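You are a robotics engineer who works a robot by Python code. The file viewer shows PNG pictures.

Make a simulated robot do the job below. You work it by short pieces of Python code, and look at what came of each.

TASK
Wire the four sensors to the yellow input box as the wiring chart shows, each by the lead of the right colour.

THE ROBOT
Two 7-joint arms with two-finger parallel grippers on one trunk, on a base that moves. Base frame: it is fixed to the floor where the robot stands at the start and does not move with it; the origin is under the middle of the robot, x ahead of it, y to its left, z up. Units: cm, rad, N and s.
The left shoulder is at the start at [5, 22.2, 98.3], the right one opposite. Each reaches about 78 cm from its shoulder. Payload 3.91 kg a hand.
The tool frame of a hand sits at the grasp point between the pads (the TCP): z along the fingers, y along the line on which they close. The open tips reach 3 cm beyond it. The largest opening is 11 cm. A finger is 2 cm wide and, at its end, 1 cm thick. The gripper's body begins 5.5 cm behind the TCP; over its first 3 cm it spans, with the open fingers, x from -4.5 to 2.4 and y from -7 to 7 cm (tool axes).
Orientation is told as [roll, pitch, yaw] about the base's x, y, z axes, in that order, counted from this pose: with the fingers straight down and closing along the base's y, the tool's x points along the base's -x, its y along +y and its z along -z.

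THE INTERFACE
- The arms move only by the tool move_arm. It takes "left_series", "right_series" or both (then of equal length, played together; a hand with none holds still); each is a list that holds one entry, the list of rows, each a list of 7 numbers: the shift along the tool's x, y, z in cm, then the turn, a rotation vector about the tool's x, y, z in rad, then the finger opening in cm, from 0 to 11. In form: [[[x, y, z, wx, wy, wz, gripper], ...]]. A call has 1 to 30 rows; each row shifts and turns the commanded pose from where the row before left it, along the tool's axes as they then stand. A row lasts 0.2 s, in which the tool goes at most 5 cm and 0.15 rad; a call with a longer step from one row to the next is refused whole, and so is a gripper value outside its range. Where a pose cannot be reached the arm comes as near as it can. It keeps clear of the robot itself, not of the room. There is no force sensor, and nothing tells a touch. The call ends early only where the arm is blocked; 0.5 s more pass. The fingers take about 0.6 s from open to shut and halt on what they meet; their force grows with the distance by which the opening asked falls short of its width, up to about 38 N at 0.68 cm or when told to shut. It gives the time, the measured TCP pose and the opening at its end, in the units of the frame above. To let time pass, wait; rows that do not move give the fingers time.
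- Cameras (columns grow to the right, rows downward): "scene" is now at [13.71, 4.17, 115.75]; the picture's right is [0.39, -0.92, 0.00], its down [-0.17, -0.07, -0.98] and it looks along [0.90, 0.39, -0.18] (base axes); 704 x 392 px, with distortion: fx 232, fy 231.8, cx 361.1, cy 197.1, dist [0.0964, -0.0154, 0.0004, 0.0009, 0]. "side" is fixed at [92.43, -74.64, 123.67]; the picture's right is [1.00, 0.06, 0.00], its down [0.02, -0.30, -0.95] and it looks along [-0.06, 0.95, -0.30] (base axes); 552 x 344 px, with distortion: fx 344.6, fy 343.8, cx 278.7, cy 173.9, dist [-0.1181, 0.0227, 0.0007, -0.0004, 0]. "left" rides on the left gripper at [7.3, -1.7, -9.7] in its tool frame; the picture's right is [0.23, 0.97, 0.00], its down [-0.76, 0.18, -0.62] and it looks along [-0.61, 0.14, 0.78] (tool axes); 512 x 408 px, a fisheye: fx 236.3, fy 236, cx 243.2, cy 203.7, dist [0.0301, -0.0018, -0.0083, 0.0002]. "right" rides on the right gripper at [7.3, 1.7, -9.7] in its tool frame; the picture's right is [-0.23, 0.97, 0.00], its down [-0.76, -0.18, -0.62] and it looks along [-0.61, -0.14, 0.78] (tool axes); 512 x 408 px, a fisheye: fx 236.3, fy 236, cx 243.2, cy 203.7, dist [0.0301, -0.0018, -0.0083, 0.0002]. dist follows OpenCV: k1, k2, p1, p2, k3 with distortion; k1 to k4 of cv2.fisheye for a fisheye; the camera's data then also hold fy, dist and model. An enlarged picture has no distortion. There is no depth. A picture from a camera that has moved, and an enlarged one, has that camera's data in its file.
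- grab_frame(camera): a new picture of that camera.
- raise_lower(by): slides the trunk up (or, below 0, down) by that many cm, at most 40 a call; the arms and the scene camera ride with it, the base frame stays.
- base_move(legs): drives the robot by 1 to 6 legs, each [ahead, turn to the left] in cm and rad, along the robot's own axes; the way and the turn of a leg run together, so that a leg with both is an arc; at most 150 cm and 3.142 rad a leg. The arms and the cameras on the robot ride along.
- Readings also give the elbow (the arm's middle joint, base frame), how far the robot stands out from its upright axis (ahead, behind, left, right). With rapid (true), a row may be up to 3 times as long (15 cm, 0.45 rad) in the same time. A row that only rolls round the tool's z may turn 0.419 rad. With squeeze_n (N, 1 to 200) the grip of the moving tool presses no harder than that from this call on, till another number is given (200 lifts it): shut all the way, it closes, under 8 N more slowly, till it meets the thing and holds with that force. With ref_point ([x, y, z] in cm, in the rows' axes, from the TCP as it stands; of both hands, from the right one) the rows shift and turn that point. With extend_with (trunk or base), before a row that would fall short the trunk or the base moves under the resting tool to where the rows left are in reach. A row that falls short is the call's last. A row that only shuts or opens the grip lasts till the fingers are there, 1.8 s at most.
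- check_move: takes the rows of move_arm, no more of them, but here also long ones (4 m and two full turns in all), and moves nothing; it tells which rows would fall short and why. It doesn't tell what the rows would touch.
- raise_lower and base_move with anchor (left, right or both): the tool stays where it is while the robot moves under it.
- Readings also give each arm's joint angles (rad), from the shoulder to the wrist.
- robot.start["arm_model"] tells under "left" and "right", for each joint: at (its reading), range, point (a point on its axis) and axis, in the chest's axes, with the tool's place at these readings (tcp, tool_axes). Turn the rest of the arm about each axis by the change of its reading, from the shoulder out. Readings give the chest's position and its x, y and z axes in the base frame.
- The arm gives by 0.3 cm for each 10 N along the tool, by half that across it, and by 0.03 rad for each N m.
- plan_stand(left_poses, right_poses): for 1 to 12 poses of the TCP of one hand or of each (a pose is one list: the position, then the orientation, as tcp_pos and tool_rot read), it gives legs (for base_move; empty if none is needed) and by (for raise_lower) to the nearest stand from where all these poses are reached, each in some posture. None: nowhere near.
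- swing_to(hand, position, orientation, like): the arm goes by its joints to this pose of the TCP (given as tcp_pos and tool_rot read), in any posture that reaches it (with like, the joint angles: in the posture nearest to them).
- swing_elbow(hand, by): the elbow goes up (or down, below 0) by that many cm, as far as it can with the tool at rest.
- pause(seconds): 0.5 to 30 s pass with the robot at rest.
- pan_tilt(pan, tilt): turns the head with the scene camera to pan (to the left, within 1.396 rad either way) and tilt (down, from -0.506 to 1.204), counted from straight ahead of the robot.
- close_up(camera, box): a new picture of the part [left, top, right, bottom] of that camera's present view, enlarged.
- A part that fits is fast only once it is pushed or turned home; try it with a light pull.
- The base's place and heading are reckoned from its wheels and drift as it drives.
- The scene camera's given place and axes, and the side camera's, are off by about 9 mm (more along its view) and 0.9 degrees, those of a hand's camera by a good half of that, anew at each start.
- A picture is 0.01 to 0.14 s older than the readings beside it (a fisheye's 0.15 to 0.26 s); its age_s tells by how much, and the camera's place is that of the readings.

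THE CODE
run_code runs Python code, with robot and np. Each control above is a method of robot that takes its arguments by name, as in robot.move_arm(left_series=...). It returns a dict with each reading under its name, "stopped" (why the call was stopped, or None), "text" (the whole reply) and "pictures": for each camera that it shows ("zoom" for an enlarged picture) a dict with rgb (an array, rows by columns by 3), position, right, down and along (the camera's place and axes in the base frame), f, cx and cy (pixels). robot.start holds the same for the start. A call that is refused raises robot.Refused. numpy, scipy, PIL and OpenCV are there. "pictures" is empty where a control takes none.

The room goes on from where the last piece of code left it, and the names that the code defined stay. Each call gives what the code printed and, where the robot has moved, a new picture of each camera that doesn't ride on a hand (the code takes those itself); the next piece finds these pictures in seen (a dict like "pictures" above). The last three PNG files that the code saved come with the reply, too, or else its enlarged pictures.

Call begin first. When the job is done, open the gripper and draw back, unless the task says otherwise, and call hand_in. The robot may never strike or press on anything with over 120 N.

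Request:
begin()

```text
The code runs in /workdir/runs/start0.
t: 0.0
left_tcp_pos: [37.82, 37.07, 93.95]
left_tool_rot: [-0.002, 0.0, -0.001]
left_grip_width: 10.99
left_joint angles: [-0.335, 2.033, 0.534, 1.833, 2.032, -1.602, 0.469]
left_elbow: [11.22, 48.35, 110.86]
right_tcp_pos: [40.41, 0.13, 98.17]
right_tool_rot: [0.001, 0.0, 0.0]
right_grip_width: 10.99
right_joint angles: [1.854, 0.192, -1.295, 1.485, -1.307, 1.911, -1.763]
right_elbow: [33.52, -26.17, 107.04]
trunk travel left (down, up): [-22.5, 25.7]
robot x, y, heading: [-0.08, -0.09, -0.001]
stands out: [44.8, 29.3, 55.5, 32.4]
chest position: [-0.03, -0.02, 98.23]
chest axes: [[1.0, 0.0, 0.0], [0.0, 1.0, 0.0], [0.0, 0.0, 1.0]]
head pan, tilt: [0.405, 0.182]
at 0 s; pictures: scene, side
```

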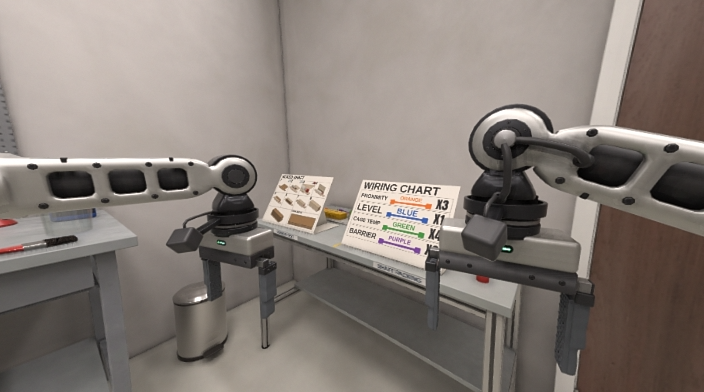

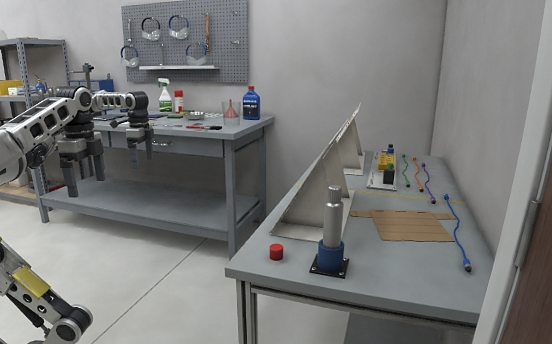

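```python
from PIL import Image
import cv2, json
def save(p,name):
    Image.fromarray(p['rgb'] if isinstance(p,dict) else p).save(name)
print(robot.start.keys())
print(robot.start['arm_model'])
for k,v in robot.start['pictures'].items():
    print(k,{a:b for a,b in v.items() if a!='rgb'})
r=robot.close_up(camera='scene',box=[330,165,480,270]); save(r['pictures']['zoom'],'a.png')
r=robot.close_up(camera='scene',box=[250,165,360,245]); save(r['pictures']['zoom'],'b.png')
r=robot.close_up(camera='side',box=[340,125,480,225]); save(r['pictures']['zoom'],'c.png')
print(r['text'])
```

```text
dict_keys(['stopped', 'text', 't', 'left_tcp_pos', 'left_tool_rot', 'left_grip_width', 'left_joint angles', 'left_elbow', 'right_tcp_pos', 'right_tool_rot', 'right_grip_width', 'right_joint angles', 'right_elbow', 'trunk travel left (down, up)', 'robot x, y, heading', 'stands out', 'chest position', 'chest axes', 'head pan, tilt', 'pictures', 'arm_model'])
{'left': {'at': [-0.3358, 2.03331, 0.53355, 1.8326, 2.03156, -1.60256, 0.46862], 'range': [[-1.15192, 2.96706], [-0.40143, 2.56563], [-2.56563, 2.56563], [0.03491, 2.51327], [-2.86234, 2.86234], [-2.00713, 2.00713], [-3.00197, 3.00197]], 'point': [[5.0, 15.78, 0.0], [5.0, 22.22, 0.0], [6.31, 30.21, 3.76], [11.3, 48.4, 12.83], [20.31, 45.86, 14.01], [37.78, 37.03, 14.64], [37.78, 37.03, 9.14]], 'axis': [[0.0, -1.0, 0.0], [0.9441, 0.0, -0.3296], [-0.147, -0.895, -0.4212], [0.2262, 0.3842, -0.8951], [-0.8921, 0.4508, -0.032], [-0.451, -0.8925, -0.0003], [-0.0004, -0.0001, 1.0]], 'slides': [False, False, False, False, False, False, False], 'tcp': [37.78, 37.03, -4.36], 'tool_axes': [[-1.0, -0.0008, -0.0004], [-0.0008, 1.0, 0.0001], [0.0004, 0.0001, -1.0]]}, 'right': {'at': [1.85267, 0.19181, -1.29503, 1.48562, -1.30743, 1.91096, -1.76313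], 'range': [[-1.15192, 2.96706], [-0.40143, 2.56563], [-2.56563, 2.56563], [0.03491, 2.51327], [-2.86234, 2.86234], [-2.00713, 2.00713], [-3.00197, 3.00197]], 'point': [[5.0, -15.78, 0.0], [5.0, -22.22, 0.0], [13.42, -23.93, 2.44], [33.26, -26.01, 8.75], [36.79, -18.02, 12.33], [40.32, 0.09, 18.88], [40.32, 0.1, 13.38]], 'axis': [[0.0, -1.0, 0.0], [0.2782, 0.0, -0.9605], [0.9429, -0.1906, 0.2731], [-0.3175, -0.2674, 0.9098], [0.1803, 0.9249, 0.3347], [-0.9815, 0.1913, -0.0001], [0.0003, 0.0011, -1.0]], 'slides': [False, False, False, False, False, False, False], 'tcp': [40.32, 0.11, -0.12], 'tool_axes': [[-1.0, 0.0003, -0.0003], [0.0003, 1.0, 0.0011], [0.0003, 0.0011, -1.0]]}}
scene {'position': array([ 13.71,   4.17, 115.75]), 'right': array([ 0.3944, -0.919 ,  0.    ]), 'down': array([-0.166 , -0.0712, -0.9836]), 'along': array([ 0.9038,  0.3879, -0.1806]), 'f': 232.0, 'cx': 361.1, 'cy': 197.1, 'fy': 231.8, 'dist': array([ 0.0964, -0.0154,  0.0004,  0.0009,  0.    ]), 'model': 'radial', 'age_s': 0.1}
right {'position': array([ 33.03,   1.75, 107.94]), 'right': array([2.282e-01, 9.736e-01, 7.000e-04]), 'down': array([ 0.7618, -0.179 ,  0.6226]), 'along': array([ 0.6064, -0.1415, -0.7825]), 'f': 236.3, 'cx': 243.2, 'cy': 203.7, 'fy': 236.0, 'dist': array([ 0.0301, -0.0018, -0.0083,  0.0002]), 'model': 'fisheye', 'age_s': 0.208}
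left {'position': array([ 30.55,  35.28, 103.81]), 'right': array([-2.274e-01,  9.738e-01, -1.000e-04]), 'down': array([0.761 , 0.1778, 0.6239]), 'along': array([ 0.6076,  0.1419, -0.7815]), 'f': 236.3, 'cx': 243.2, 'cy': 203.7, 'fy': 236.0, 'dist': array([ 0.0301, -0.0018, -0.0083,  0.0002]), 'model': 'fisheye', 'age_s': 0.188}
side {'position': array([ 92.43, -74.64, 123.67]), 'right': array([0.9983, 0.0583, 0.    ]), 'down': array([ 0.0175, -0.3001, -0.9538]), 'along': array([-0.0556,  0.9521, -0.3006]), 'f': 344.6, 'cx': 278.7, 'cy': 173.9, 'fy': 343.8, 'dist': array([-0.1181,  0.0227,  0.0007, -0.0004,  0.    ]), 'model': 'radial', 'age_s': 0.099}
3.31 times; it has an f, cx and cy of its own
at 0 s; pictures: a.png, b.png, c.png
```

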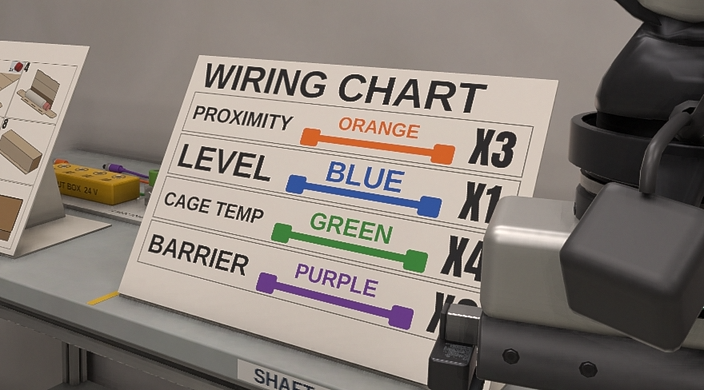

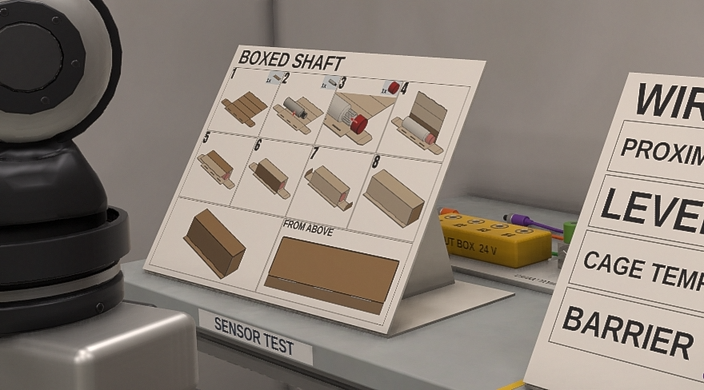

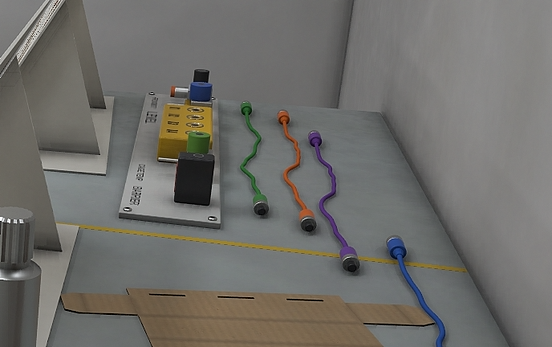

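```python
from scipy.spatial.transform import Rotation as Rot
np.set_printoptions(precision=3,suppress=True)
def Kmat(p): return np.array([[p['f'],0,p['cx']],[0,p.get('fy',p['f']),p['cy']],[0,0,1.]])
def ray(p,uv):
    uv=np.array(uv,float).reshape(-1,1,2)
    m=p.get('model')
    if m=='fisheye': n=cv2.fisheye.undistortPoints(uv,Kmat(p),np.array(p['dist'],float))
    elif p.get('dist') is not None: n=cv2.undistortPointsIter(uv,Kmat(p),np.array(p['dist'],float),None,None,(3,100,1e-9))
    else: n=cv2.undistortPoints(uv,Kmat(p),None)
    n=n.reshape(-1,2)
    d=n[:,:1]*p['right']+n[:,1:]*p['down']+p['along']
    d/=np.linalg.norm(d,axis=1,keepdims=True)
    return d if len(d)>1 else d[0]
def proj(p,X):
    X=np.array(X,float).reshape(-1,3)-p['position']
    c=np.stack([X@p['right'],X@p['down'],X@p['along']],1)
    m=p.get('model')
    if m=='fisheye': uv,_=cv2.fisheye.projectPoints(c.reshape(-1,1,3),np.zeros(3),np.zeros(3),Kmat(p),np.array(p['dist'],float))
    else: uv,_=cv2.projectPoints(c.reshape(-1,1,3),np.zeros(3),np.zeros(3),Kmat(p),np.array(p['dist'],float) if p.get('dist') is not None else None)
    uv=uv.reshape(-1,2)
    return uv if len(uv)>1 else uv[0]
def onz(p,uv,z):
    d=np.atleast_2d(ray(p,uv)); t=(z-p['position'][2])/d[:,2]
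    X=p['position']+d*t[:,None]
    return X if len(X)>1 else X[0]
def tri(obs):
    A=np.zeros((3,3));b=np.zeros(3)
    for p,uv in obs:
        d=ray(p,uv);M=np.eye(3)-np.outer(d,d);A+=M;b+=M@p['position']
    X=np.linalg.solve(A,b)
    res=[float(np.linalg.norm(np.cross(X-p['position'],ray(p,uv)))) for p,uv in obs]
    return X,np.round(res,2)
S0=robot.start['pictures']
print({a:b for a,b in r['pictures']['zoom'].items() if a!='rgb'})
print(tri([(S0['scene'],(483,278)),(S0['side'],(276,247))]))
print(tri([(S0['scene'],(506,310)),(S0['side'],(225,268))]))
print(tri([(S0['scene'],(460,186)),(S0['side'],(336,136))]))
r=robot.raise_lower(by=25); print(r['text'])
r=robot.pan_tilt(pan=0.3,tilt=0.5)
```

```text
{'position': array([ 92.43, -74.64, 123.67]), 'right': array([0.998, 0.058, 0.   ]), 'down': array([ 0.018, -0.3  , -0.954]), 'along': array([-0.056,  0.952, -0.301]), 'f': 1140.1, 'cx': -174.4, 'cy': 169.8, 'age_s': 0.099}
(array([86.973, -2.327, 81.22 ]), array([1.3, 1.3]))
(array([75.82 , -6.793, 78.808]), array([0.31, 0.31]))
(array([101.012,   4.967, 106.457]), array([1.6, 1.6]))
t: 3.6
left_tcp_pos: [37.83, 37.04, 118.87]
left_tool_rot: [-0.002, 0.0, 0.0]
left_grip_width: 10.99
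left_joint angles: [-0.335, 2.033, 0.536, 1.831, 2.033, -1.604, 0.468]
left_elbow: [11.47, 48.34, 136.1]
right_tcp_pos: [40.28, 0.1, 123.14]
right_tool_rot: [0.001, 0.0, 0.0]
right_grip_width: 10.99
right_joint angles: [1.855, 0.192, -1.297, 1.485, -1.304, 1.909, -1.763]
right_elbow: [33.13, -26.2, 131.93]
trunk travel left (down, up): [-47.5, 0.7]
robot x, y, heading: [-0.08, -0.09, -0.001]
stands out: [44.8, 29.3, 55.5, 32.4]
chest position: [0.02, 0.01, 123.17]
chest axes: [[1.0, 0.0, 0.0], [0.0, 1.0, 0.0], [0.0, 0.0, 1.0]]
head pan, tilt: [0.405, 0.182]
at 5 s; pictures: scene, side
```

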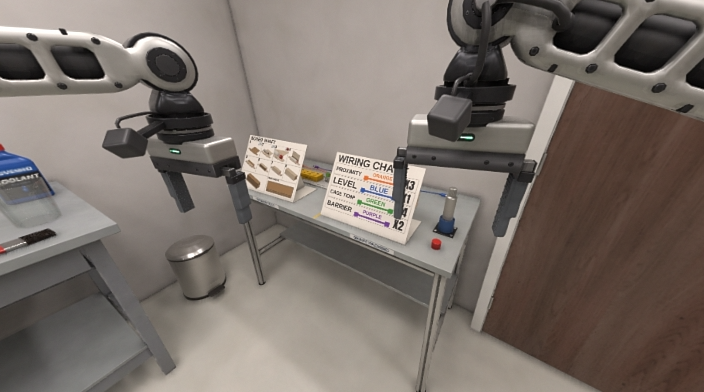

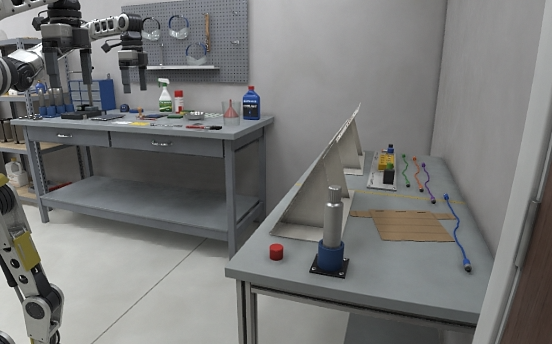

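```python
S1=seen
print({a:b for a,b in S1['scene'].items() if a!='rgb'})
r=robot.close_up(camera='scene',box=[235,120,490,290]); z1=r['pictures']['zoom']; save(z1,'a.png')
r=robot.close_up(camera='side',box=[215,85,505,325]); z2=r['pictures']['zoom']; save(z2,'b.png')
r=robot.close_up(camera='scene',box=[310,140,440,255]); z3=r['pictures']['zoom']; save(z3,'c.png')
```

```text
{'position': array([ 13.77,   3.02, 137.27]), 'right': array([ 0.295, -0.955,  0.   ]), 'down': array([-0.458, -0.142, -0.878]), 'along': array([ 0.839,  0.259, -0.479]), 'f': 232.0, 'cx': 361.1, 'cy': 197.1, 'fy': 231.8, 'dist': array([ 0.096, -0.015,  0.   ,  0.001,  0.   ]), 'model': 'radial', 'age_s': 0.096}
at 5 s; pictures: a.png, b.png, c.png
```

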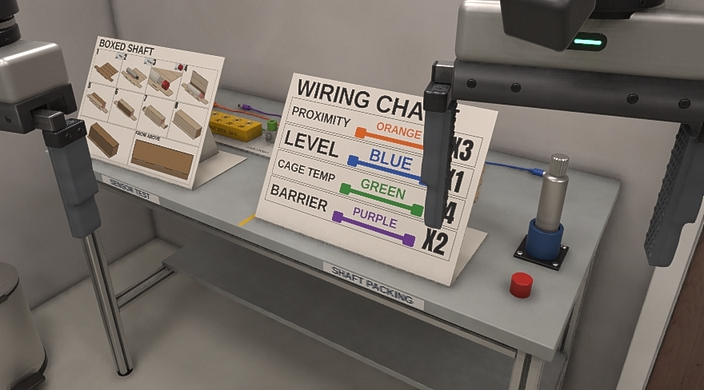

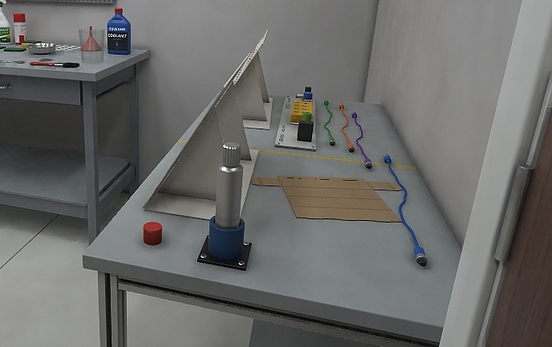

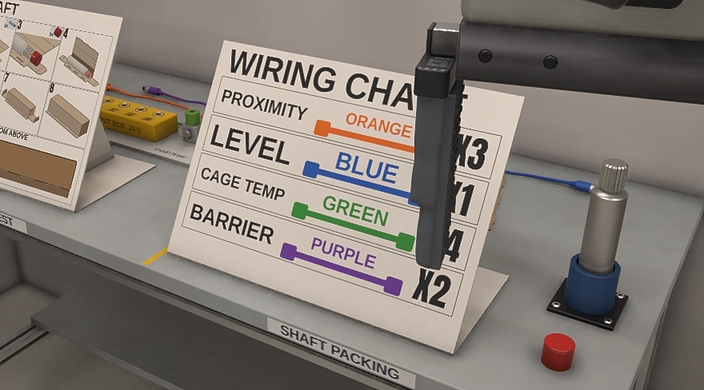

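```python
pts={'bench corner near':((552,349),(83,257)),'red cap':((521,279),(152,227)),'shaft top':((559,157),(231,146)),
'chart bottom right':((450,287),(143,209)),'chart base back right':((488,232),(239,224)),'chart top right':((498,110),(245,61)),'boxed top right':((211,55),(268,29))}
for k,(a,b) in pts.items(): print(k,tri([(z1,a),(z2,b)]))
zt=78
for k,uv in {'bench near':(83,257),'bench far back':(384,104),'plate near L':(276,146),'plate near R':(317,149),'plate far L':(285,96),'plate far R':(314,98),'green a':(332,143),'green b':(327,104),'or a':(350,149),'or b':(342,107),'pur a':(367,165),'pur b':(355,116),'blue a':(422,260),'blue b':(388,160),'boxed base back R':(270,128),'wiring base back L':(259,150)}.items(): print(k,onz(z2,uv,zt))
for k,uv in {'bench near':(552,349),'bench back right':(619,183),'front edge':(240,228),'front edge2':(100,176),'wir BL':(256,217),'wir BR':(450,287),'box BR':(194,189),'box back R':(246,157)}.items(): print(k,onz(z1,uv,zt))
print(tri([(z1,(293,73)),(S0['scene'],(363,180))]))
```

```text
bench corner near (array([75.954, -7.922, 79.116]), array([0.45, 0.45]))
red cap (array([87.196, -2.896, 82.093]), array([0.66, 0.66]))
shaft top (array([99.885, -6.254, 98.515]), array([0.76, 0.76]))
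chart bottom right (array([84.659,  7.884, 79.872]), array([0.71, 0.71]))
chart base back right (array([103.137,   3.192,  79.657]), array([0.77, 0.77]))
chart top right (array([101.888,   4.556, 107.564]), array([3.39, 3.39]))
boxed top right (array([116.62 ,  66.254, 107.308]), array([3.1, 3.1]))
bench near [75.738 -5.608 78.   ]
bench far back [171.351 105.481  78.   ]
plate near L [120.011  53.969  78.   ]
plate near R [131.237  52.091  78.   ]
plate far L [135.455 116.663  78.   ]
plate far R [146.637 113.826  78.   ]
green a [137.09   57.595  78.   ]
green b [149.097 104.182  78.   ]
or a [140.658  52.641  78.   ]
or b [153.478  99.895  78.   ]
pur a [140.955  40.544  78.   ]
pur b [154.069  87.518  78.   ]
blue a [134.126  -3.108  78.   ]
blue b [147.917  44.503  78.   ]
boxed base back R [121.339  71.431  78.   ]
wiring base back L [114.551  50.292  78.   ]
bench near [76.579 -8.325 78.   ]
bench back right [132.919 -23.725  78.   ]
front edge [91.41  49.409 78.   ]
front edge2 [101.145  90.18   78.   ]
wir BL [95.943 48.161 78.   ]
wir BR [85.928  7.693 78.   ]
box BR [102.25   66.245  78.   ]
box back R [119.989  62.501  78.   ]
(array([108.429,  43.861, 104.614]), array([0.04, 0.04]))
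at 5 s; pictures: none, as the robot has not moved
```

```python
print('other bench corner',tri([(S1['scene'],(121,229)),(S1['side'],(233,136))]))
print('other bench leg foot',onz(S1['scene'],(170,372),0),onz(S1['side'],(232,258),0))
print('other bench back corner',onz(S1['side'],(274,116),88))
print('bin',onz(S1['scene'],(205,295),0))
print('far leg',onz(S1['scene'],(262,284),0))
print('near leg',onz(S1['scene'],(418,391),0))
print('wall corner',onz(S1['scene'],(275,228),0))
r=robot.pan_tilt(pan=0.0,tilt=1.2)
p=robot.grab_frame(camera='scene')['pictures']['scene']; save(p,'a.png')
p=robot.grab_frame(camera='right')['pictures']['right']; save(p,'b.png')
p=robot.grab_frame(camera='left')['pictures']['left']; save(p,'c.png')
```

```text
other bench corner (array([ 57.142, 103.817,  87.049]), array([1.1, 1.1]))
other bench leg foot [ 50.973 114.812   0.   ] [ 49.108 126.137   0.   ]
other bench back corner [ 73.948 181.82   88.   ]
bin [ 90.423 137.498   0.   ]
far leg [107.99  106.924   0.   ]
near leg [77.635 -5.545  0.   ]
wall corner [168.478 139.364   0.   ]
at 6 s; pictures: scene, side, a.png, b.png, c.png
```

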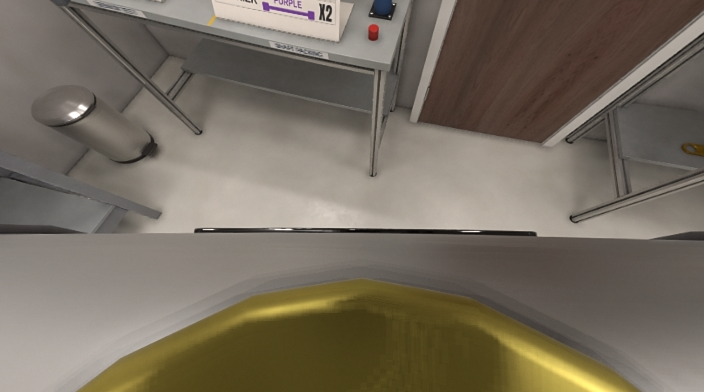

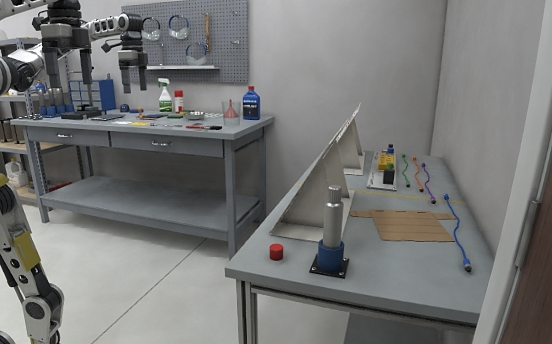

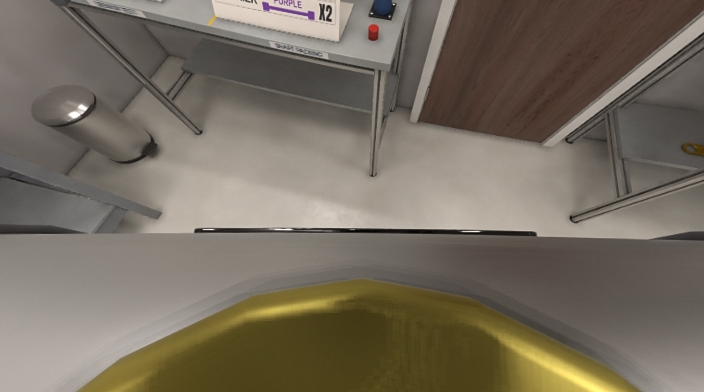

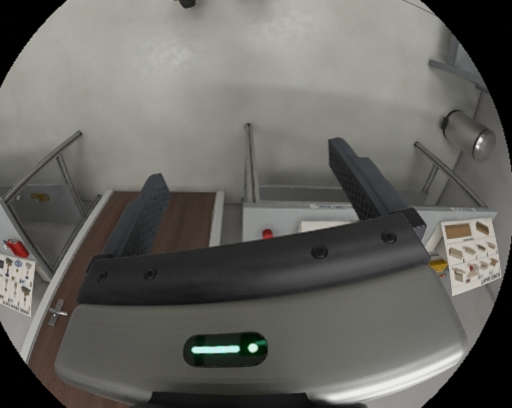

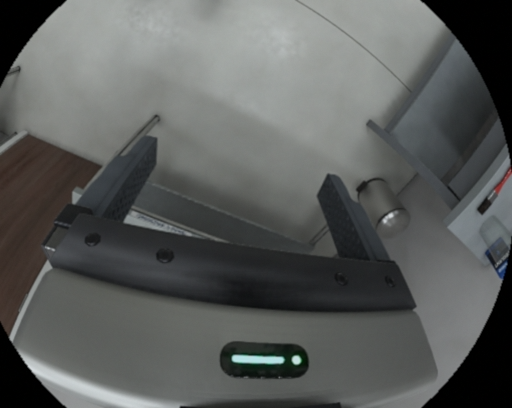

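```python
R0=np.diag([-1.,1,-1])
def rpy2R(a): return Rot.from_euler('xyz',a).as_matrix()@R0
def R2rpy(R): return Rot.from_matrix(R@R0).as_euler('xyz')
ST=dict(r)
def upd(r):
    global ST
    for k,v in r.items():
        if k not in('pictures',): ST[k]=v
    if r.get('stopped'): print('STOPPED:',r['stopped'])
    return r
G={'left':11.,'right':11.}
def pose(h): return np.array(ST[h+'_tcp_pos'],float),rpy2R(ST[h+'_tool_rot'])
def mkrows(p0,Ra,p1,Rb,g,step=4.0,astep=0.12,n=None):
    rv=Rot.from_matrix(Ra.T@Rb).as_rotvec()
    if n is None: n=max(1,int(np.ceil(max(np.linalg.norm(p1-p0)/step,np.linalg.norm(rv)/astep))))
    rows=[];R=Ra.copy()
    for i in range(n):
        rows.append([*map(float,R.T@(p1-p0)/n),*map(float,rv/n),float(g)])
        R=R@Rot.from_rotvec(rv/n).as_matrix()
    return rows
def play(h,rows,**kw):
    for i in range(0,len(rows),30):
        r=upd(robot.move_arm(**{h+'_series':[rows[i:i+30]]},**kw))
        if r.get('stopped'): break
    return r
def goto(h,p=None,R=None,g=None,step=4.0,astep=0.12,**kw):
    p0,Ra=pose(h)
    p=p0 if p is None else np.array(p,float); R=Ra if R is None else R
    if g is not None: G[h]=g
    r=play(h,mkrows(p0,Ra,p,R,G[h],step,astep),**kw)
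    p1,Rb=pose(h)
    e=np.linalg.norm(p1-p); ea=np.linalg.norm(Rot.from_matrix(Rb.T@R).as_rotvec())
    if e>0.4 or ea>0.03: print('goto err',h,p1-p,round(ea,3))
    return r
def show():
    for k in ['t','left_tcp_pos','left_tool_rot','left_grip_width','left_joint angles','left_elbow','right_tcp_pos','right_tool_rot','right_grip_width','right_joint angles','right_elbow','robot x, y, heading','stands out','chest position']: print(k,ST[k])
def cam(c,name=None):
    p=robot.grab_frame(camera=c)['pictures'][c]
    if name: save(p,name)
    return p
def zoom(c,box,name=None):
    p=robot.close_up(camera=c,box=[int(round(b)) for b in box])['pictures']['zoom']
    if name: save(p,name)
    return p
upd(robot.pan_tilt(pan=0.0,tilt=0.7))
goto('right',[36,-22,130]); goto('left',[36,25,130])
show()
r=upd(robot.base_move(legs=[[0,0.97],[72,0],[0,-1.22]])); print(r['text'])
```

```text
t 10.8
left_tcp_pos [36.07, 25.04, 130.1]
left_tool_rot [-0.002, 0.0, 0.0]
left_grip_width 10.99
left_joint angles [-0.291, 2.382, 0.757, 1.759, 2.393, -1.679, 0.674]
left_elbow [12.77, 41.49, 144.47]
right_tcp_pos [35.86, -21.9, 130.04]
right_tool_rot [-0.001, 0.0, 0.0]
right_grip_width 10.99
right_joint angles [2.381, 0.855, -1.723, 1.77, -0.944, 1.909, -2.157]
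right_elbow [19.6, -43.49, 138.34]
robot x, y, heading [-0.08, -0.09, -0.001]
stands out [40.8, 29.3, 49.2, 49.9]
chest position [-0.02, 0.02, 123.33]
t: 20.4
left_tcp_pos: [81.66, 75.92, 130.17]
left_tool_rot: [0.002, 0.0, -0.238]
left_grip_width: 10.99
left_joint angles: [-0.291, 2.382, 0.756, 1.759, 2.393, -1.679, 0.672]
left_elbow: [62.81, 97.46, 144.76]
right_tcp_pos: [70.32, 30.15, 130.06]
right_tool_rot: [0.002, -0.001, -0.243]
right_grip_width: 10.99
right_joint angles: [2.377, 0.857, -1.719, 1.77, -0.948, 1.911, -2.157]
right_elbow: [49.74, 13.27, 138.3]
trunk travel left (down, up): [-47.5, 0.7]
robot x, y, heading: [40.83, 59.88, -0.241]
stands out: [40.8, 29.3, 49.2, 50.0]
chest position: [40.73, 60.1, 123.38]
chest axes: [[0.9712, -0.2382, 0.0], [0.2382, 0.9712, -0.0001], [0.0, 0.0001, 1.0]]
head pan, tilt: [0.0, 0.7]
at 20 s; pictures: scene, side
```

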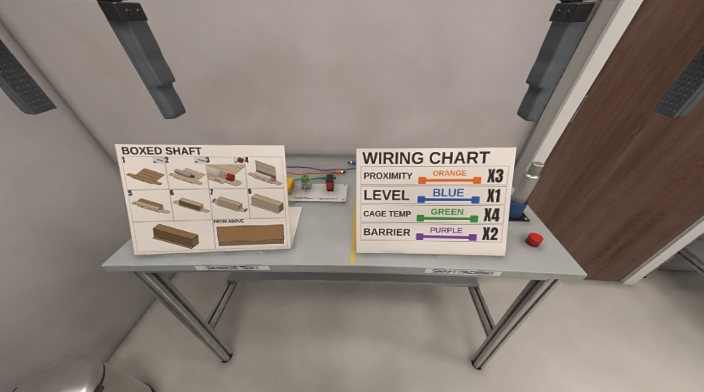

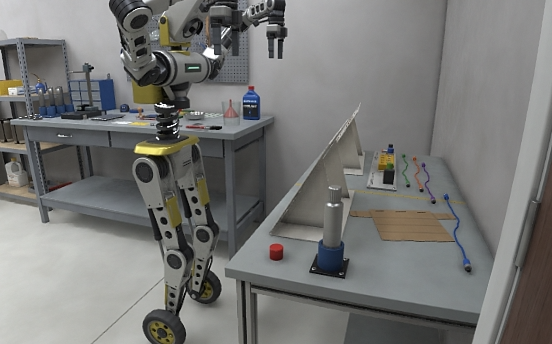

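```python
S2=seen
sc=S2['scene']
print(sc['position'])
print('corner R',tri([(sc,(586,275)),(z1,(552,349)),(z2,(83,257))]))
print('wir TR',tri([(sc,(516,147.5)),(z1,(498,110))]))
print('wir TL',tri([(sc,(356.5,148.5)),(z1,(293,73))]))
print('box TR',tri([(sc,(285,145)),(z1,(211,55))]))
print('box TL',tri([(sc,(114,144)),(z1,(98,37))]))
print('wir BR',tri([(sc,(505,255)),(z1,(450,287))]))
print('wir BL',tri([(sc,(356,252)),(z1,(256,217))]))
print('box BR',tri([(sc,(286,249)),(z1,(194,189))]))
print('box backR',tri([(sc,(301,207)),(z1,(246,157))]))
print(onz(sc,[(102,266),(586,275)],79))
z4=zoom('scene',[270,140,380,215],'a.png')
z5=zoom('side',[100,100,280,344],'b.png')
```

```text
[ 53.81  56.94 135.47]
corner R (array([75.644, -7.811, 79.013]), array([0.5 , 0.34, 0.68]))
wir TR (array([ 99.139,   4.208, 104.877]), array([0.12, 0.12]))
wir TL (array([110.086,  44.456, 104.217]), array([0.17, 0.17]))
box TR (array([111.227,  63.002, 106.39 ]), array([0.6, 0.6]))
box TL (array([131.173, 108.92 , 101.636]), array([0.27, 0.27]))
wir BR (array([84.425,  7.614, 79.187]), array([0.04, 0.04]))
wir BL (array([95.782, 48.168, 77.999]), array([0.11, 0.11]))
box BR (array([104.409,  68.491,  75.905]), array([0.68, 0.68]))
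box backR (array([121.028,  63.252,  77.205]), array([0.22, 0.22]))
[[107.877 113.706  79.   ]
 [ 75.111  -7.558  79.   ]]
at 20 s; pictures: a.png, b.png
```

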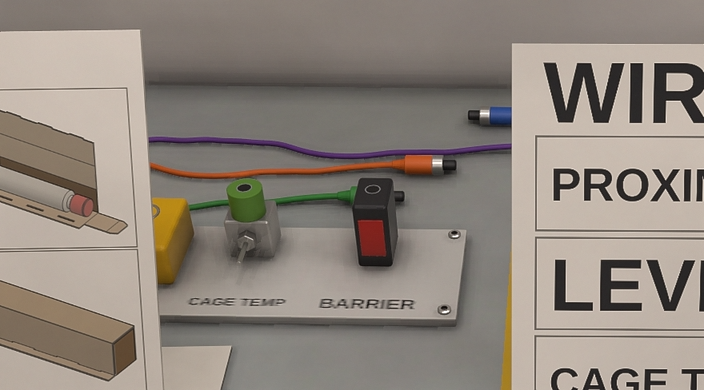

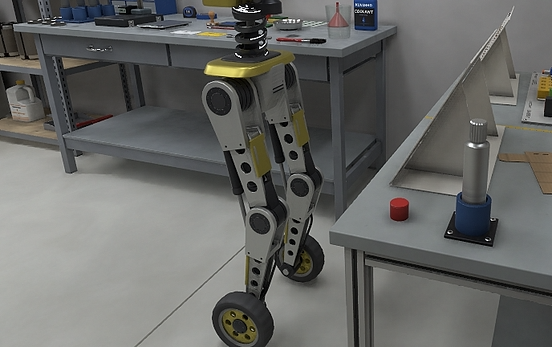

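```python
TH=-0.263; O=np.array([75.4,-7.7,0])
RB=Rot.from_euler('z',TH).as_matrix()
def W(u,v,z): return O+RB@np.array([u,v,z],float)
def B(X): return (np.array(X,float)-O)@RB
def base():
    x,y,h=ST['robot x, y, heading']; b=B([x,y,0]); return np.array([b[0],b[1],h-TH])
print(base())
def drive_to(u,v,h=0,back=False):
    b=base(); d=np.array([u-b[0],v-b[1]]); L=np.linalg.norm(d)
    a=np.arctan2(d[1],d[0]) if not back else np.arctan2(-d[1],-d[0])
    legs=[[0,float(a-b[2])],[float(-L if back else L),0],[0,float(h-a)]]
    legs=[l for l in legs if abs(l[0])>0.05 or abs(l[1])>0.003]
    r=upd(robot.base_move(legs=legs)); print('base',base()); return r
drive_to(-27,72)
upd(robot.pan_tilt(pan=0.2,tilt=0.8))
show()
pl=cam('left','a.png'); pr=cam('right','b.png')
```

```text
[-50.951  56.269   0.022]
base [-27.522  72.104   0.009]
t 27.0
left_tcp_pos [108.83, 84.02, 130.16]
left_tool_rot [-0.001, 0.0, -0.257]
left_grip_width 10.99
left_joint angles [-0.29, 2.382, 0.756, 1.761, 2.393, -1.679, 0.672]
left_elbow [90.6, 106.16, 144.48]
right_tcp_pos [96.77, 38.62, 129.98]
right_tool_rot [0.0, 0.0, -0.257]
right_grip_width 10.99
right_joint angles [2.375, 0.857, -1.717, 1.772, -0.948, 1.911, -2.157]
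right_elbow [75.81, 22.02, 138.05]
robot x, y, heading [67.57, 69.08, -0.254]
stands out [40.8, 29.3, 49.2, 50.0]
chest position [67.67, 68.94, 123.32]
at 27 s; pictures: scene, side, a.png, b.png
```

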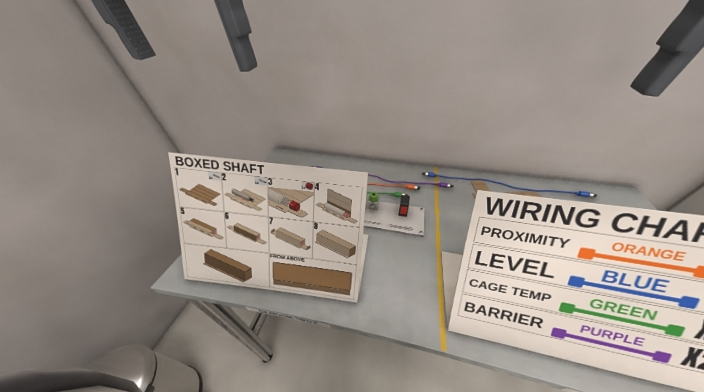

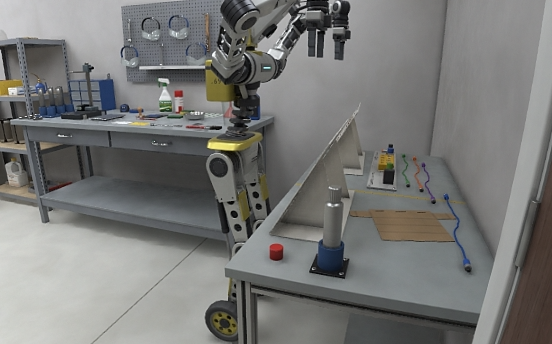

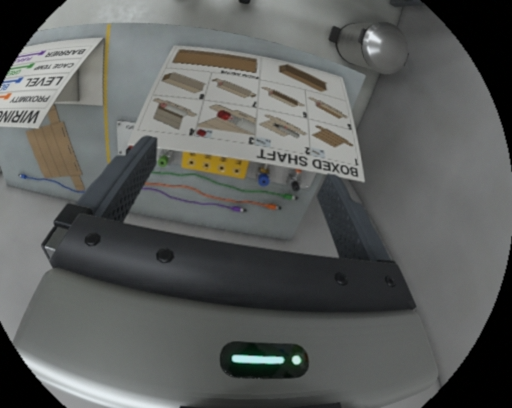

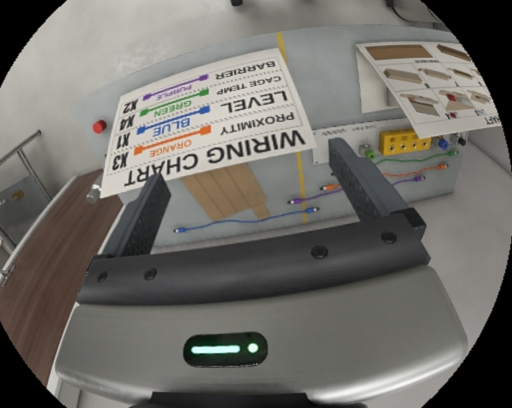

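```python
def Rb(roll=0,pitch=0,yaw=0): return RB@rpy2R([roll,pitch,yaw])
def bp(h):
    p,R=pose(h); return B(p),R2rpy(RB.T@R)
goto('left',W(31,94,114),Rb(0,-0.1,0))
print(bp('left'),B(ST['left_elbow']))
pl1=cam('left','a.png')
def flip(p): return np.ascontiguousarray(p['rgb'][::-1,::-1])
zl1=zoom('left',[110,20,370,230],'b.png')
print(B(pl1['position']))
```

```text
goto err left [-2.842  1.482  2.07 ] 0.01
(array([ 27.871,  94.692, 116.07 ]), array([ 0.002, -0.09 , -0.001])) [  1.44  109.355 133.27 ]
[ 19.71   92.847 125.1  ]
at 29 s; pictures: scene, side, a.png, b.png
```

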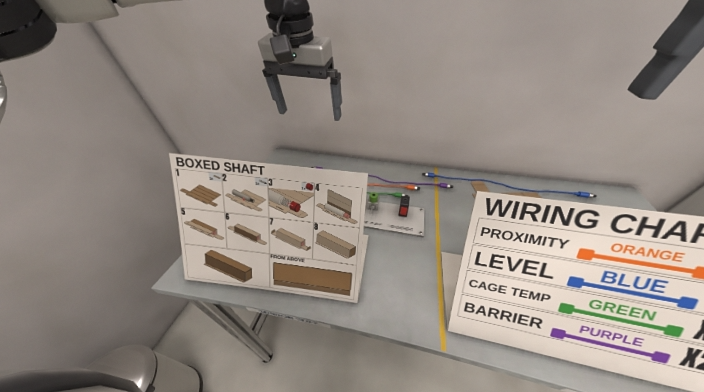

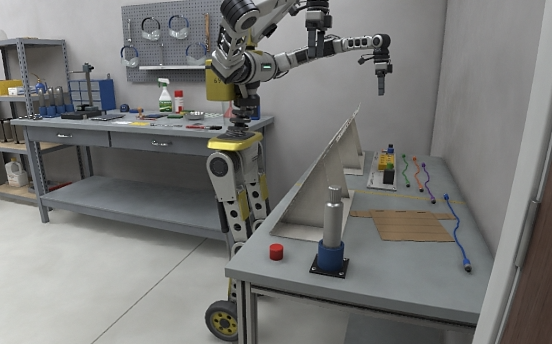

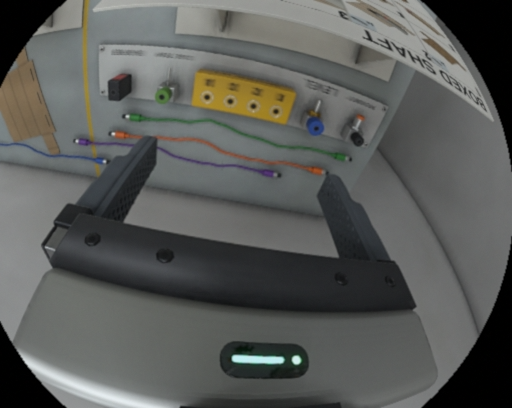

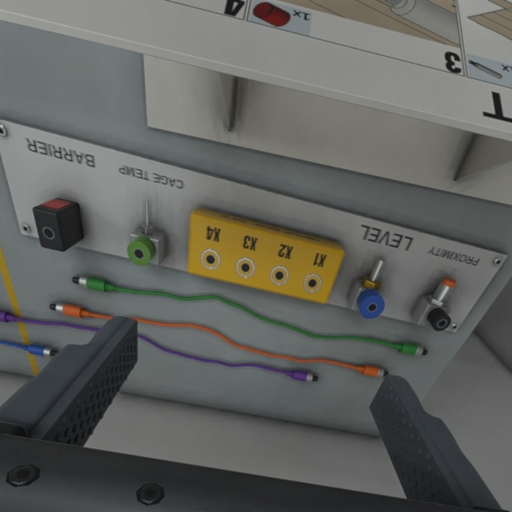

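```python
print(ST['text'])
zA=zoom('left',[100,65,185,150],'a.png')
zB=zoom('left',[190,55,295,140],'b.png')
zC=zoom('left',[295,95,380,180],'c.png')
```

```text
t: 28.7
left_tcp_pos: [126.93, 76.49, 116.07]
left_tool_rot: [0.002, -0.09, -0.264]
left_grip_width: 10.99
left_joint angles: [-1.161, 2.559, 1.253, 1.237, 1.868, -1.532, 0.6]
left_elbow: [105.22, 97.52, 133.27]
left hand out of reach, approached as far as the arm can: row 7 (row 7: joint 1, 2 at its end (1 is at the shoulder); short by 3.9 cm and 0.017 rad)
right_tcp_pos: [96.71, 38.64, 130.03]
right_tool_rot: [-0.001, 0.0, -0.257]
right_grip_width: 10.99
right_joint angles: [2.372, 0.86, -1.719, 1.778, -0.951, 1.906, -2.155]
right_elbow: [75.78, 21.83, 138.5]
left joints allow a turn about the tool's z of: [3.491, -2.269]
trunk travel left (down, up): [-47.5, 0.7]
robot x, y, heading: [67.57, 69.08, -0.254]
stands out: [59.3, 29.3, 44.0, 50.1]
chest position: [67.49, 68.97, 123.49]
chest axes: [[0.9672, -0.254, 0.0004], [0.254, 0.9672, 0.0002], [-0.0004, -0.0001, 1.0]]
head pan, tilt: [0.199, 0.799]
at 29 s; pictures: a.png, b.png, c.png
```

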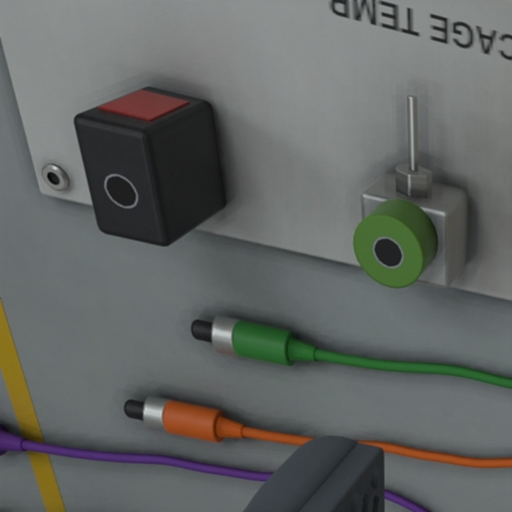

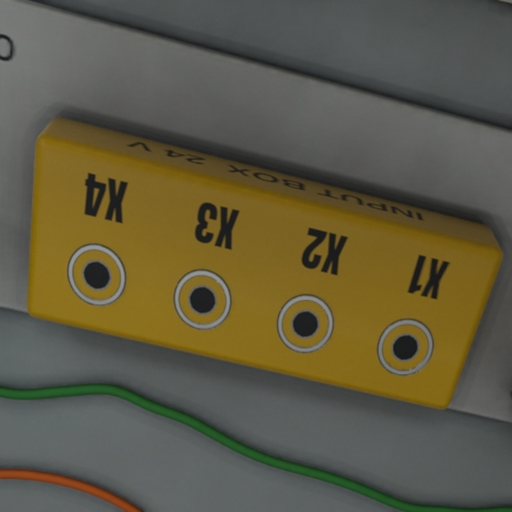

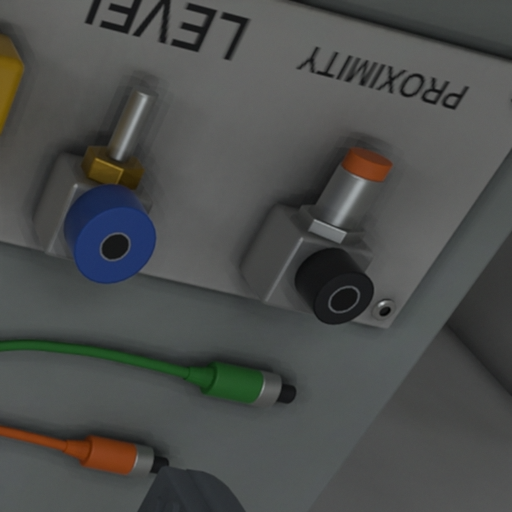

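```python
AM=robot.start['arm_model']
def fk(h,q):
    m=AM[h]; R=np.eye(3); t=np.zeros(3); pts=[];axs=[]
    for i in range(7):
        a=np.array(m['axis'][i]); a=a/np.linalg.norm(a); p=np.array(m['point'][i])
        pts.append(R@p+t); axs.append(R@a)
        Ri=Rot.from_rotvec(a*(q[i]-m['at'][i])).as_matrix()
        t=R@(p-Ri@p)+t; R=R@Ri
    return R@np.array(m['tcp'])+t, R@np.array(m['tool_axes']).T, np.array(pts), np.array(axs)
def chest(): return np.array(ST['chest position']),np.array(ST['chest axes']).T
for h in('left','right'):
    c,Rc=chest(); print(Rc)
    p,R,pts,_=fk(h,ST[h+'_joint angles']); print(c+Rc@p,ST[h+'_tcp_pos'],c+Rc@pts[3],ST[h+'_elbow'])
    print(np.round(fk(h,np.zeros(7))[2],2),np.round(fk(h,np.zeros(7))[3],2),fk(h,np.zeros(7))[:2])
zt=78.5
for k,(p,uv,z) in {'barrier':(zA,(121,190),85),'cage':(zA,(388,252),85),'X4':(zB,(97,275),82.5),'X3':(zB,(202,299),82.5),'X2':(zB,(305,324),82.5),'X1':(zB,(405,347),82.5),'level':(zC,(116,246),85),'prox':(zC,(344,299),85),
 'g near tip':(zA,(192,328),79.3),'g near back':(zA,(293,349),79.3),'o near tip':(zA,(124,408),79.3),'o near back':(zA,(220,425),79.3),'g far tip':(zC,(296,395),79.3),'g far back':(zC,(212,379),79.3),'o far tip':(zC,(168,466),79.3),'p far tip':(pl1,(282,175),79.3),'p near tip':(pl1,(74,141),79.3),'b far tip':(pl1,(110,162),79.3),'b near tip':(pr,(175,231),79.3),
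 'base back1':(zl1,(148,127),78.5),'base back2':(pl1,(389,81),78.5),'bench back':(pl1,(200,198),78.5),'bench far':(pl1,(375,148),78.5)}.items(): print(k,B(onz(p,uv,z)))
print('boxTR',B(tri([(seen['scene'],(367,172)),(pr,(418,136)),(sc,(285,145))])[0]))
print('boxTL',B(tri([(seen['scene'],(168,152)),(pl,(365,180)),(sc,(114,144))])[0]))
print('wirTL',B(tri([(seen['scene'],(478,190)),(pr,(317,147)),(sc,(356.5,148.5))])[0]))
print('wirTR',B(tri([(pr,(100,197)),(sc,(516,147.5))])[0]))
```

```text
[[ 0.967  0.254 -0.   ]
 [-0.254  0.967 -0.   ]
 [ 0.     0.     1.   ]]
[126.704  76.328 116.026] [126.93, 76.49, 116.07] [104.935  97.397 133.257] [105.22, 97.52, 133.27]
[[  5.    15.78   0.  ]
 [  5.    22.22   0.  ]
 [  5.    22.22  -8.93]
 [  7.    22.22 -29.76]
 [  4.99  22.21 -38.98]
 [  4.99  22.21 -58.57]
 [  4.99  22.21 -64.07]] [[ 0. -1.  0.]
 [ 1.  0. -0.]
 [ 0.  0.  1.]
 [ 0. -1.  0.]
 [ 0. -0.  1.]
 [ 0. -1. -0.]
 [ 0.  0.  1.]] (array([  4.985,  22.209, -77.566]), array([[-1., -0., -0.],
       [-0.,  1., -0.],
       [ 0., -0., -1.]]))
[[ 0.967  0.254 -0.   ]
 [-0.254  0.967 -0.   ]
 [ 0.     0.     1.   ]]
[ 96.633  38.561 129.91 ] [96.71, 38.64, 130.03] [ 75.552  21.889 138.3  ] [75.78, 21.83, 138.5]
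[[  5.   -15.78   0.  ]
 [  5.   -22.22   0.  ]
 [  5.   -22.23  -8.93]
 [  7.   -22.22 -29.76]
 [  5.   -22.22 -38.98]
 [  5.   -22.22 -58.56]
 [  5.   -22.22 -64.06]] [[ 0. -1.  0.]
 [-1.  0. -0.]
 [ 0.  0. -1.]
 [-0. -1. -0.]
 [-0.  0. -1.]
 [-0. -1. -0.]
 [-0.  0. -1.]] (array([  4.992, -22.226, -77.562]), array([[-1.,  0., -0.],
       [ 0.,  1.,  0.],
       [ 0.,  0., -1.]]))
barrier [35.203 71.027 85.   ]
cage [35.097 80.802 85.   ]
X4 [34.649 88.708 82.5  ]
X3 [34.568 93.043 82.5  ]
X2 [34.544 97.43  82.5  ]
X1 [ 34.47  101.799  82.5  ]
level [ 34.702 109.7    85.   ]
prox [ 34.595 119.48   85.   ]
g near tip [42.92 69.94 79.3 ]
g near back [42.829 74.514 79.3  ]
o near tip [47.938 65.929 79.3  ]
o near back [47.744 70.516 79.3  ]
g far tip [ 41.76  123.994  79.3  ]
g far back [ 41.922 119.59   79.3  ]
o far tip [ 47.126 120.011  79.3  ]
p far tip [ 50.673 108.798  79.3  ]
p near tip [51.397 55.037 79.3  ]
b far tip [56.317 65.468 79.3  ]
b near tip [55.541 13.457 79.3  ]
base back1 [24.248 80.221 78.5  ]
base back2 [ 21.123 123.504  78.5  ]
bench back [63.837 90.254 78.5  ]
bench far [ 37.1   128.716  78.5  ]
boxTR [ 19.855  79.538 105.488]
boxTL [ 18.056 122.051 104.863]
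wirTL [ 19.346  59.697 105.064]
wirTR [ 20.244  17.139 104.678]
at 29 s; pictures: none, as the robot has not moved
```

```python
def RW(x,y,z):
    X,Y,h=ST['robot x, y, heading']; return np.array([X,Y,0])+Rot.from_euler('z',h).as_matrix()@np.array([x,y,z],float)
def Rr(roll=0,pitch=0,yaw=0): return Rot.from_euler('z',ST['robot x, y, heading'][2]).as_matrix()@rpy2R([roll,pitch,yaw])
def toR(X):
    x,y,h=ST['robot x, y, heading']; return (np.array(X)-[x,y,0])@Rot.from_euler('z',h).as_matrix()
goto('right',RW(30,-26,124),Rr(0,0.55,0))
h1=cam('right','a.png')
goto('right',RW(30,-10,124),Rr(0,0.55,0))
h2=cam('right','b.png')
z6=zoom('side',[180,110,290,344],'c.png')
show()
```

```text
t 31.5
left_tcp_pos [126.94, 76.47, 116.1]
left_tool_rot [-0.002, -0.091, -0.261]
left_grip_width 10.99
left_joint angles [-1.155, 2.559, 1.253, 1.236, 1.871, -1.536, 0.6]
left_elbow [105.22, 97.37, 133.26]
right_tcp_pos [94.02, 51.99, 124.02]
right_tool_rot [0.001, 0.549, -0.248]
right_grip_width 10.99
right_joint angles [2.344, 0.483, -1.981, 1.744, -0.424, 1.738, -2.049]
right_elbow [82.97, 29.17, 141.68]
robot x, y, heading [67.57, 69.08, -0.254]
stands out [59.3, 29.3, 44.0, 41.2]
chest position [67.65, 69.0, 123.18]
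at 31 s; pictures: scene, side, a.png, b.png, c.png
```

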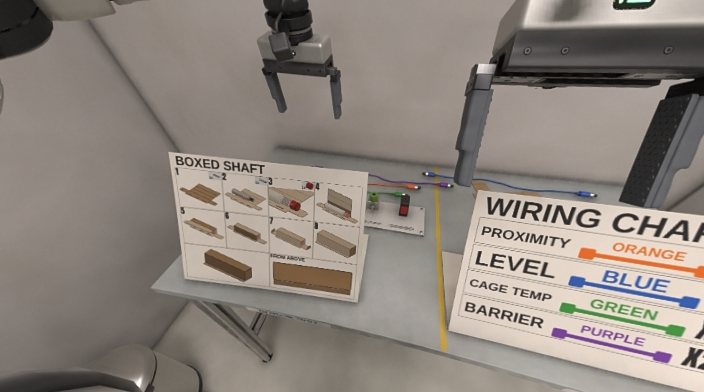

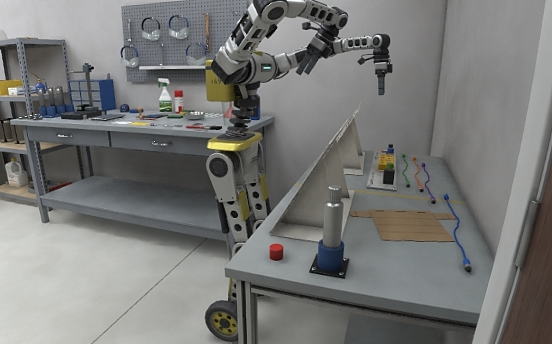

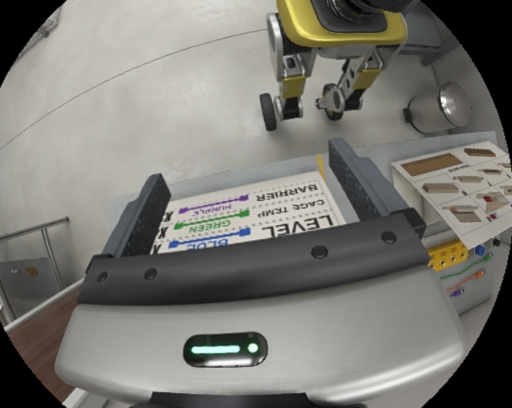

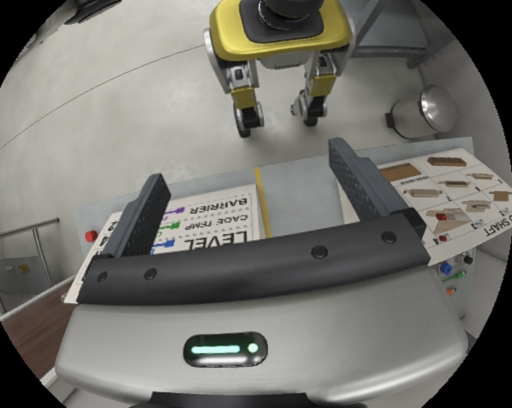

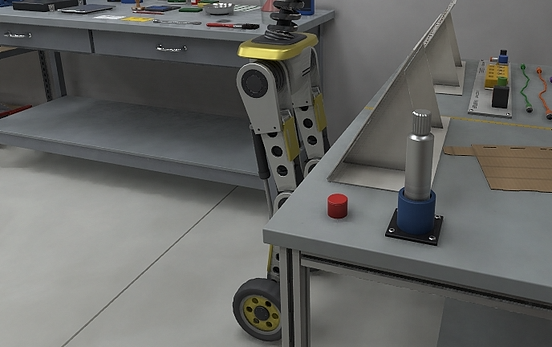

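```python
def onplane(p,uv,n,d0):
    d=ray(p,uv); t=(d0-n@p['position'])/(n@d); return p['position']+t*d
X,res=tri([(h1,(291,97)),(h2,(244,108)),(z6,(296,155))]);print('pad low',toR(X),res)
X,res=tri([(h1,(292,79)),(h2,(243,91)),(z6,(291,120))]);print('pad top',toR(X),res)
X,res=tri([(h1,(273,32)),(h2,(208,42)),(z6,(254,83))]);print('hip disc',toR(X),res)
X,res=tri([(h1,(302,45)),(h2,(227,56)),(z6,(285,58))]);print('pelvis corner',toR(X),res)
X,res=tri([(h1,(262,108)),(z6,(260,312))]);print('wheel',toR(X),res)
ny=Rot.from_euler('z',ST['robot x, y, heading'][2]).as_matrix()[:,1]
for y in(-17,):
  for uv in[(254,83),(236,83),(275,83),(281,130),(296,180)]: print(uv,toR(onplane(z6,uv,ny,ny@RW(0,y,0))))
print('edge',B(onz(h2,[(170,181),(330,156),(470,136)],78.5)))
print('bin',B(onz(h2,(439,108),35)),B(onz(h2,(390,122),2)))
print('other bench leg',B(onz(h2,(412,66),0)))
```

```text
pad low [  7.422 -13.087  63.932] [0.69 0.32 0.46]
pad top [  5.641 -12.422  74.181] [1.37 0.92 0.71]
hip disc [ -3.464 -16.508  85.981] [0.38 1.05 1.02]
pelvis corner [  4.738 -12.493  92.342] [0.47 0.63 0.49]
wheel [ -3.788 -21.669  13.397] [1.68 1.68]
(254, 83) [ -2.197 -17.     85.744]
(236, 83) [ -7.766 -17.     85.243]
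(275, 83) [  4.119 -17.     86.313]
(281, 130) [  5.347 -17.     72.873]
(296, 180) [  9.398 -17.     58.16 ]
edge [[ -1.234  37.779  78.5  ]
 [ -0.228  79.019  78.5  ]
 [ -1.209 127.643  78.5  ]]
bin [-18.469 154.829  35.   ] [-17.768 141.464   2.   ]
other bench leg [-55.292 171.849   0.   ]
at 31 s; pictures: none, as the robot has not moved
```

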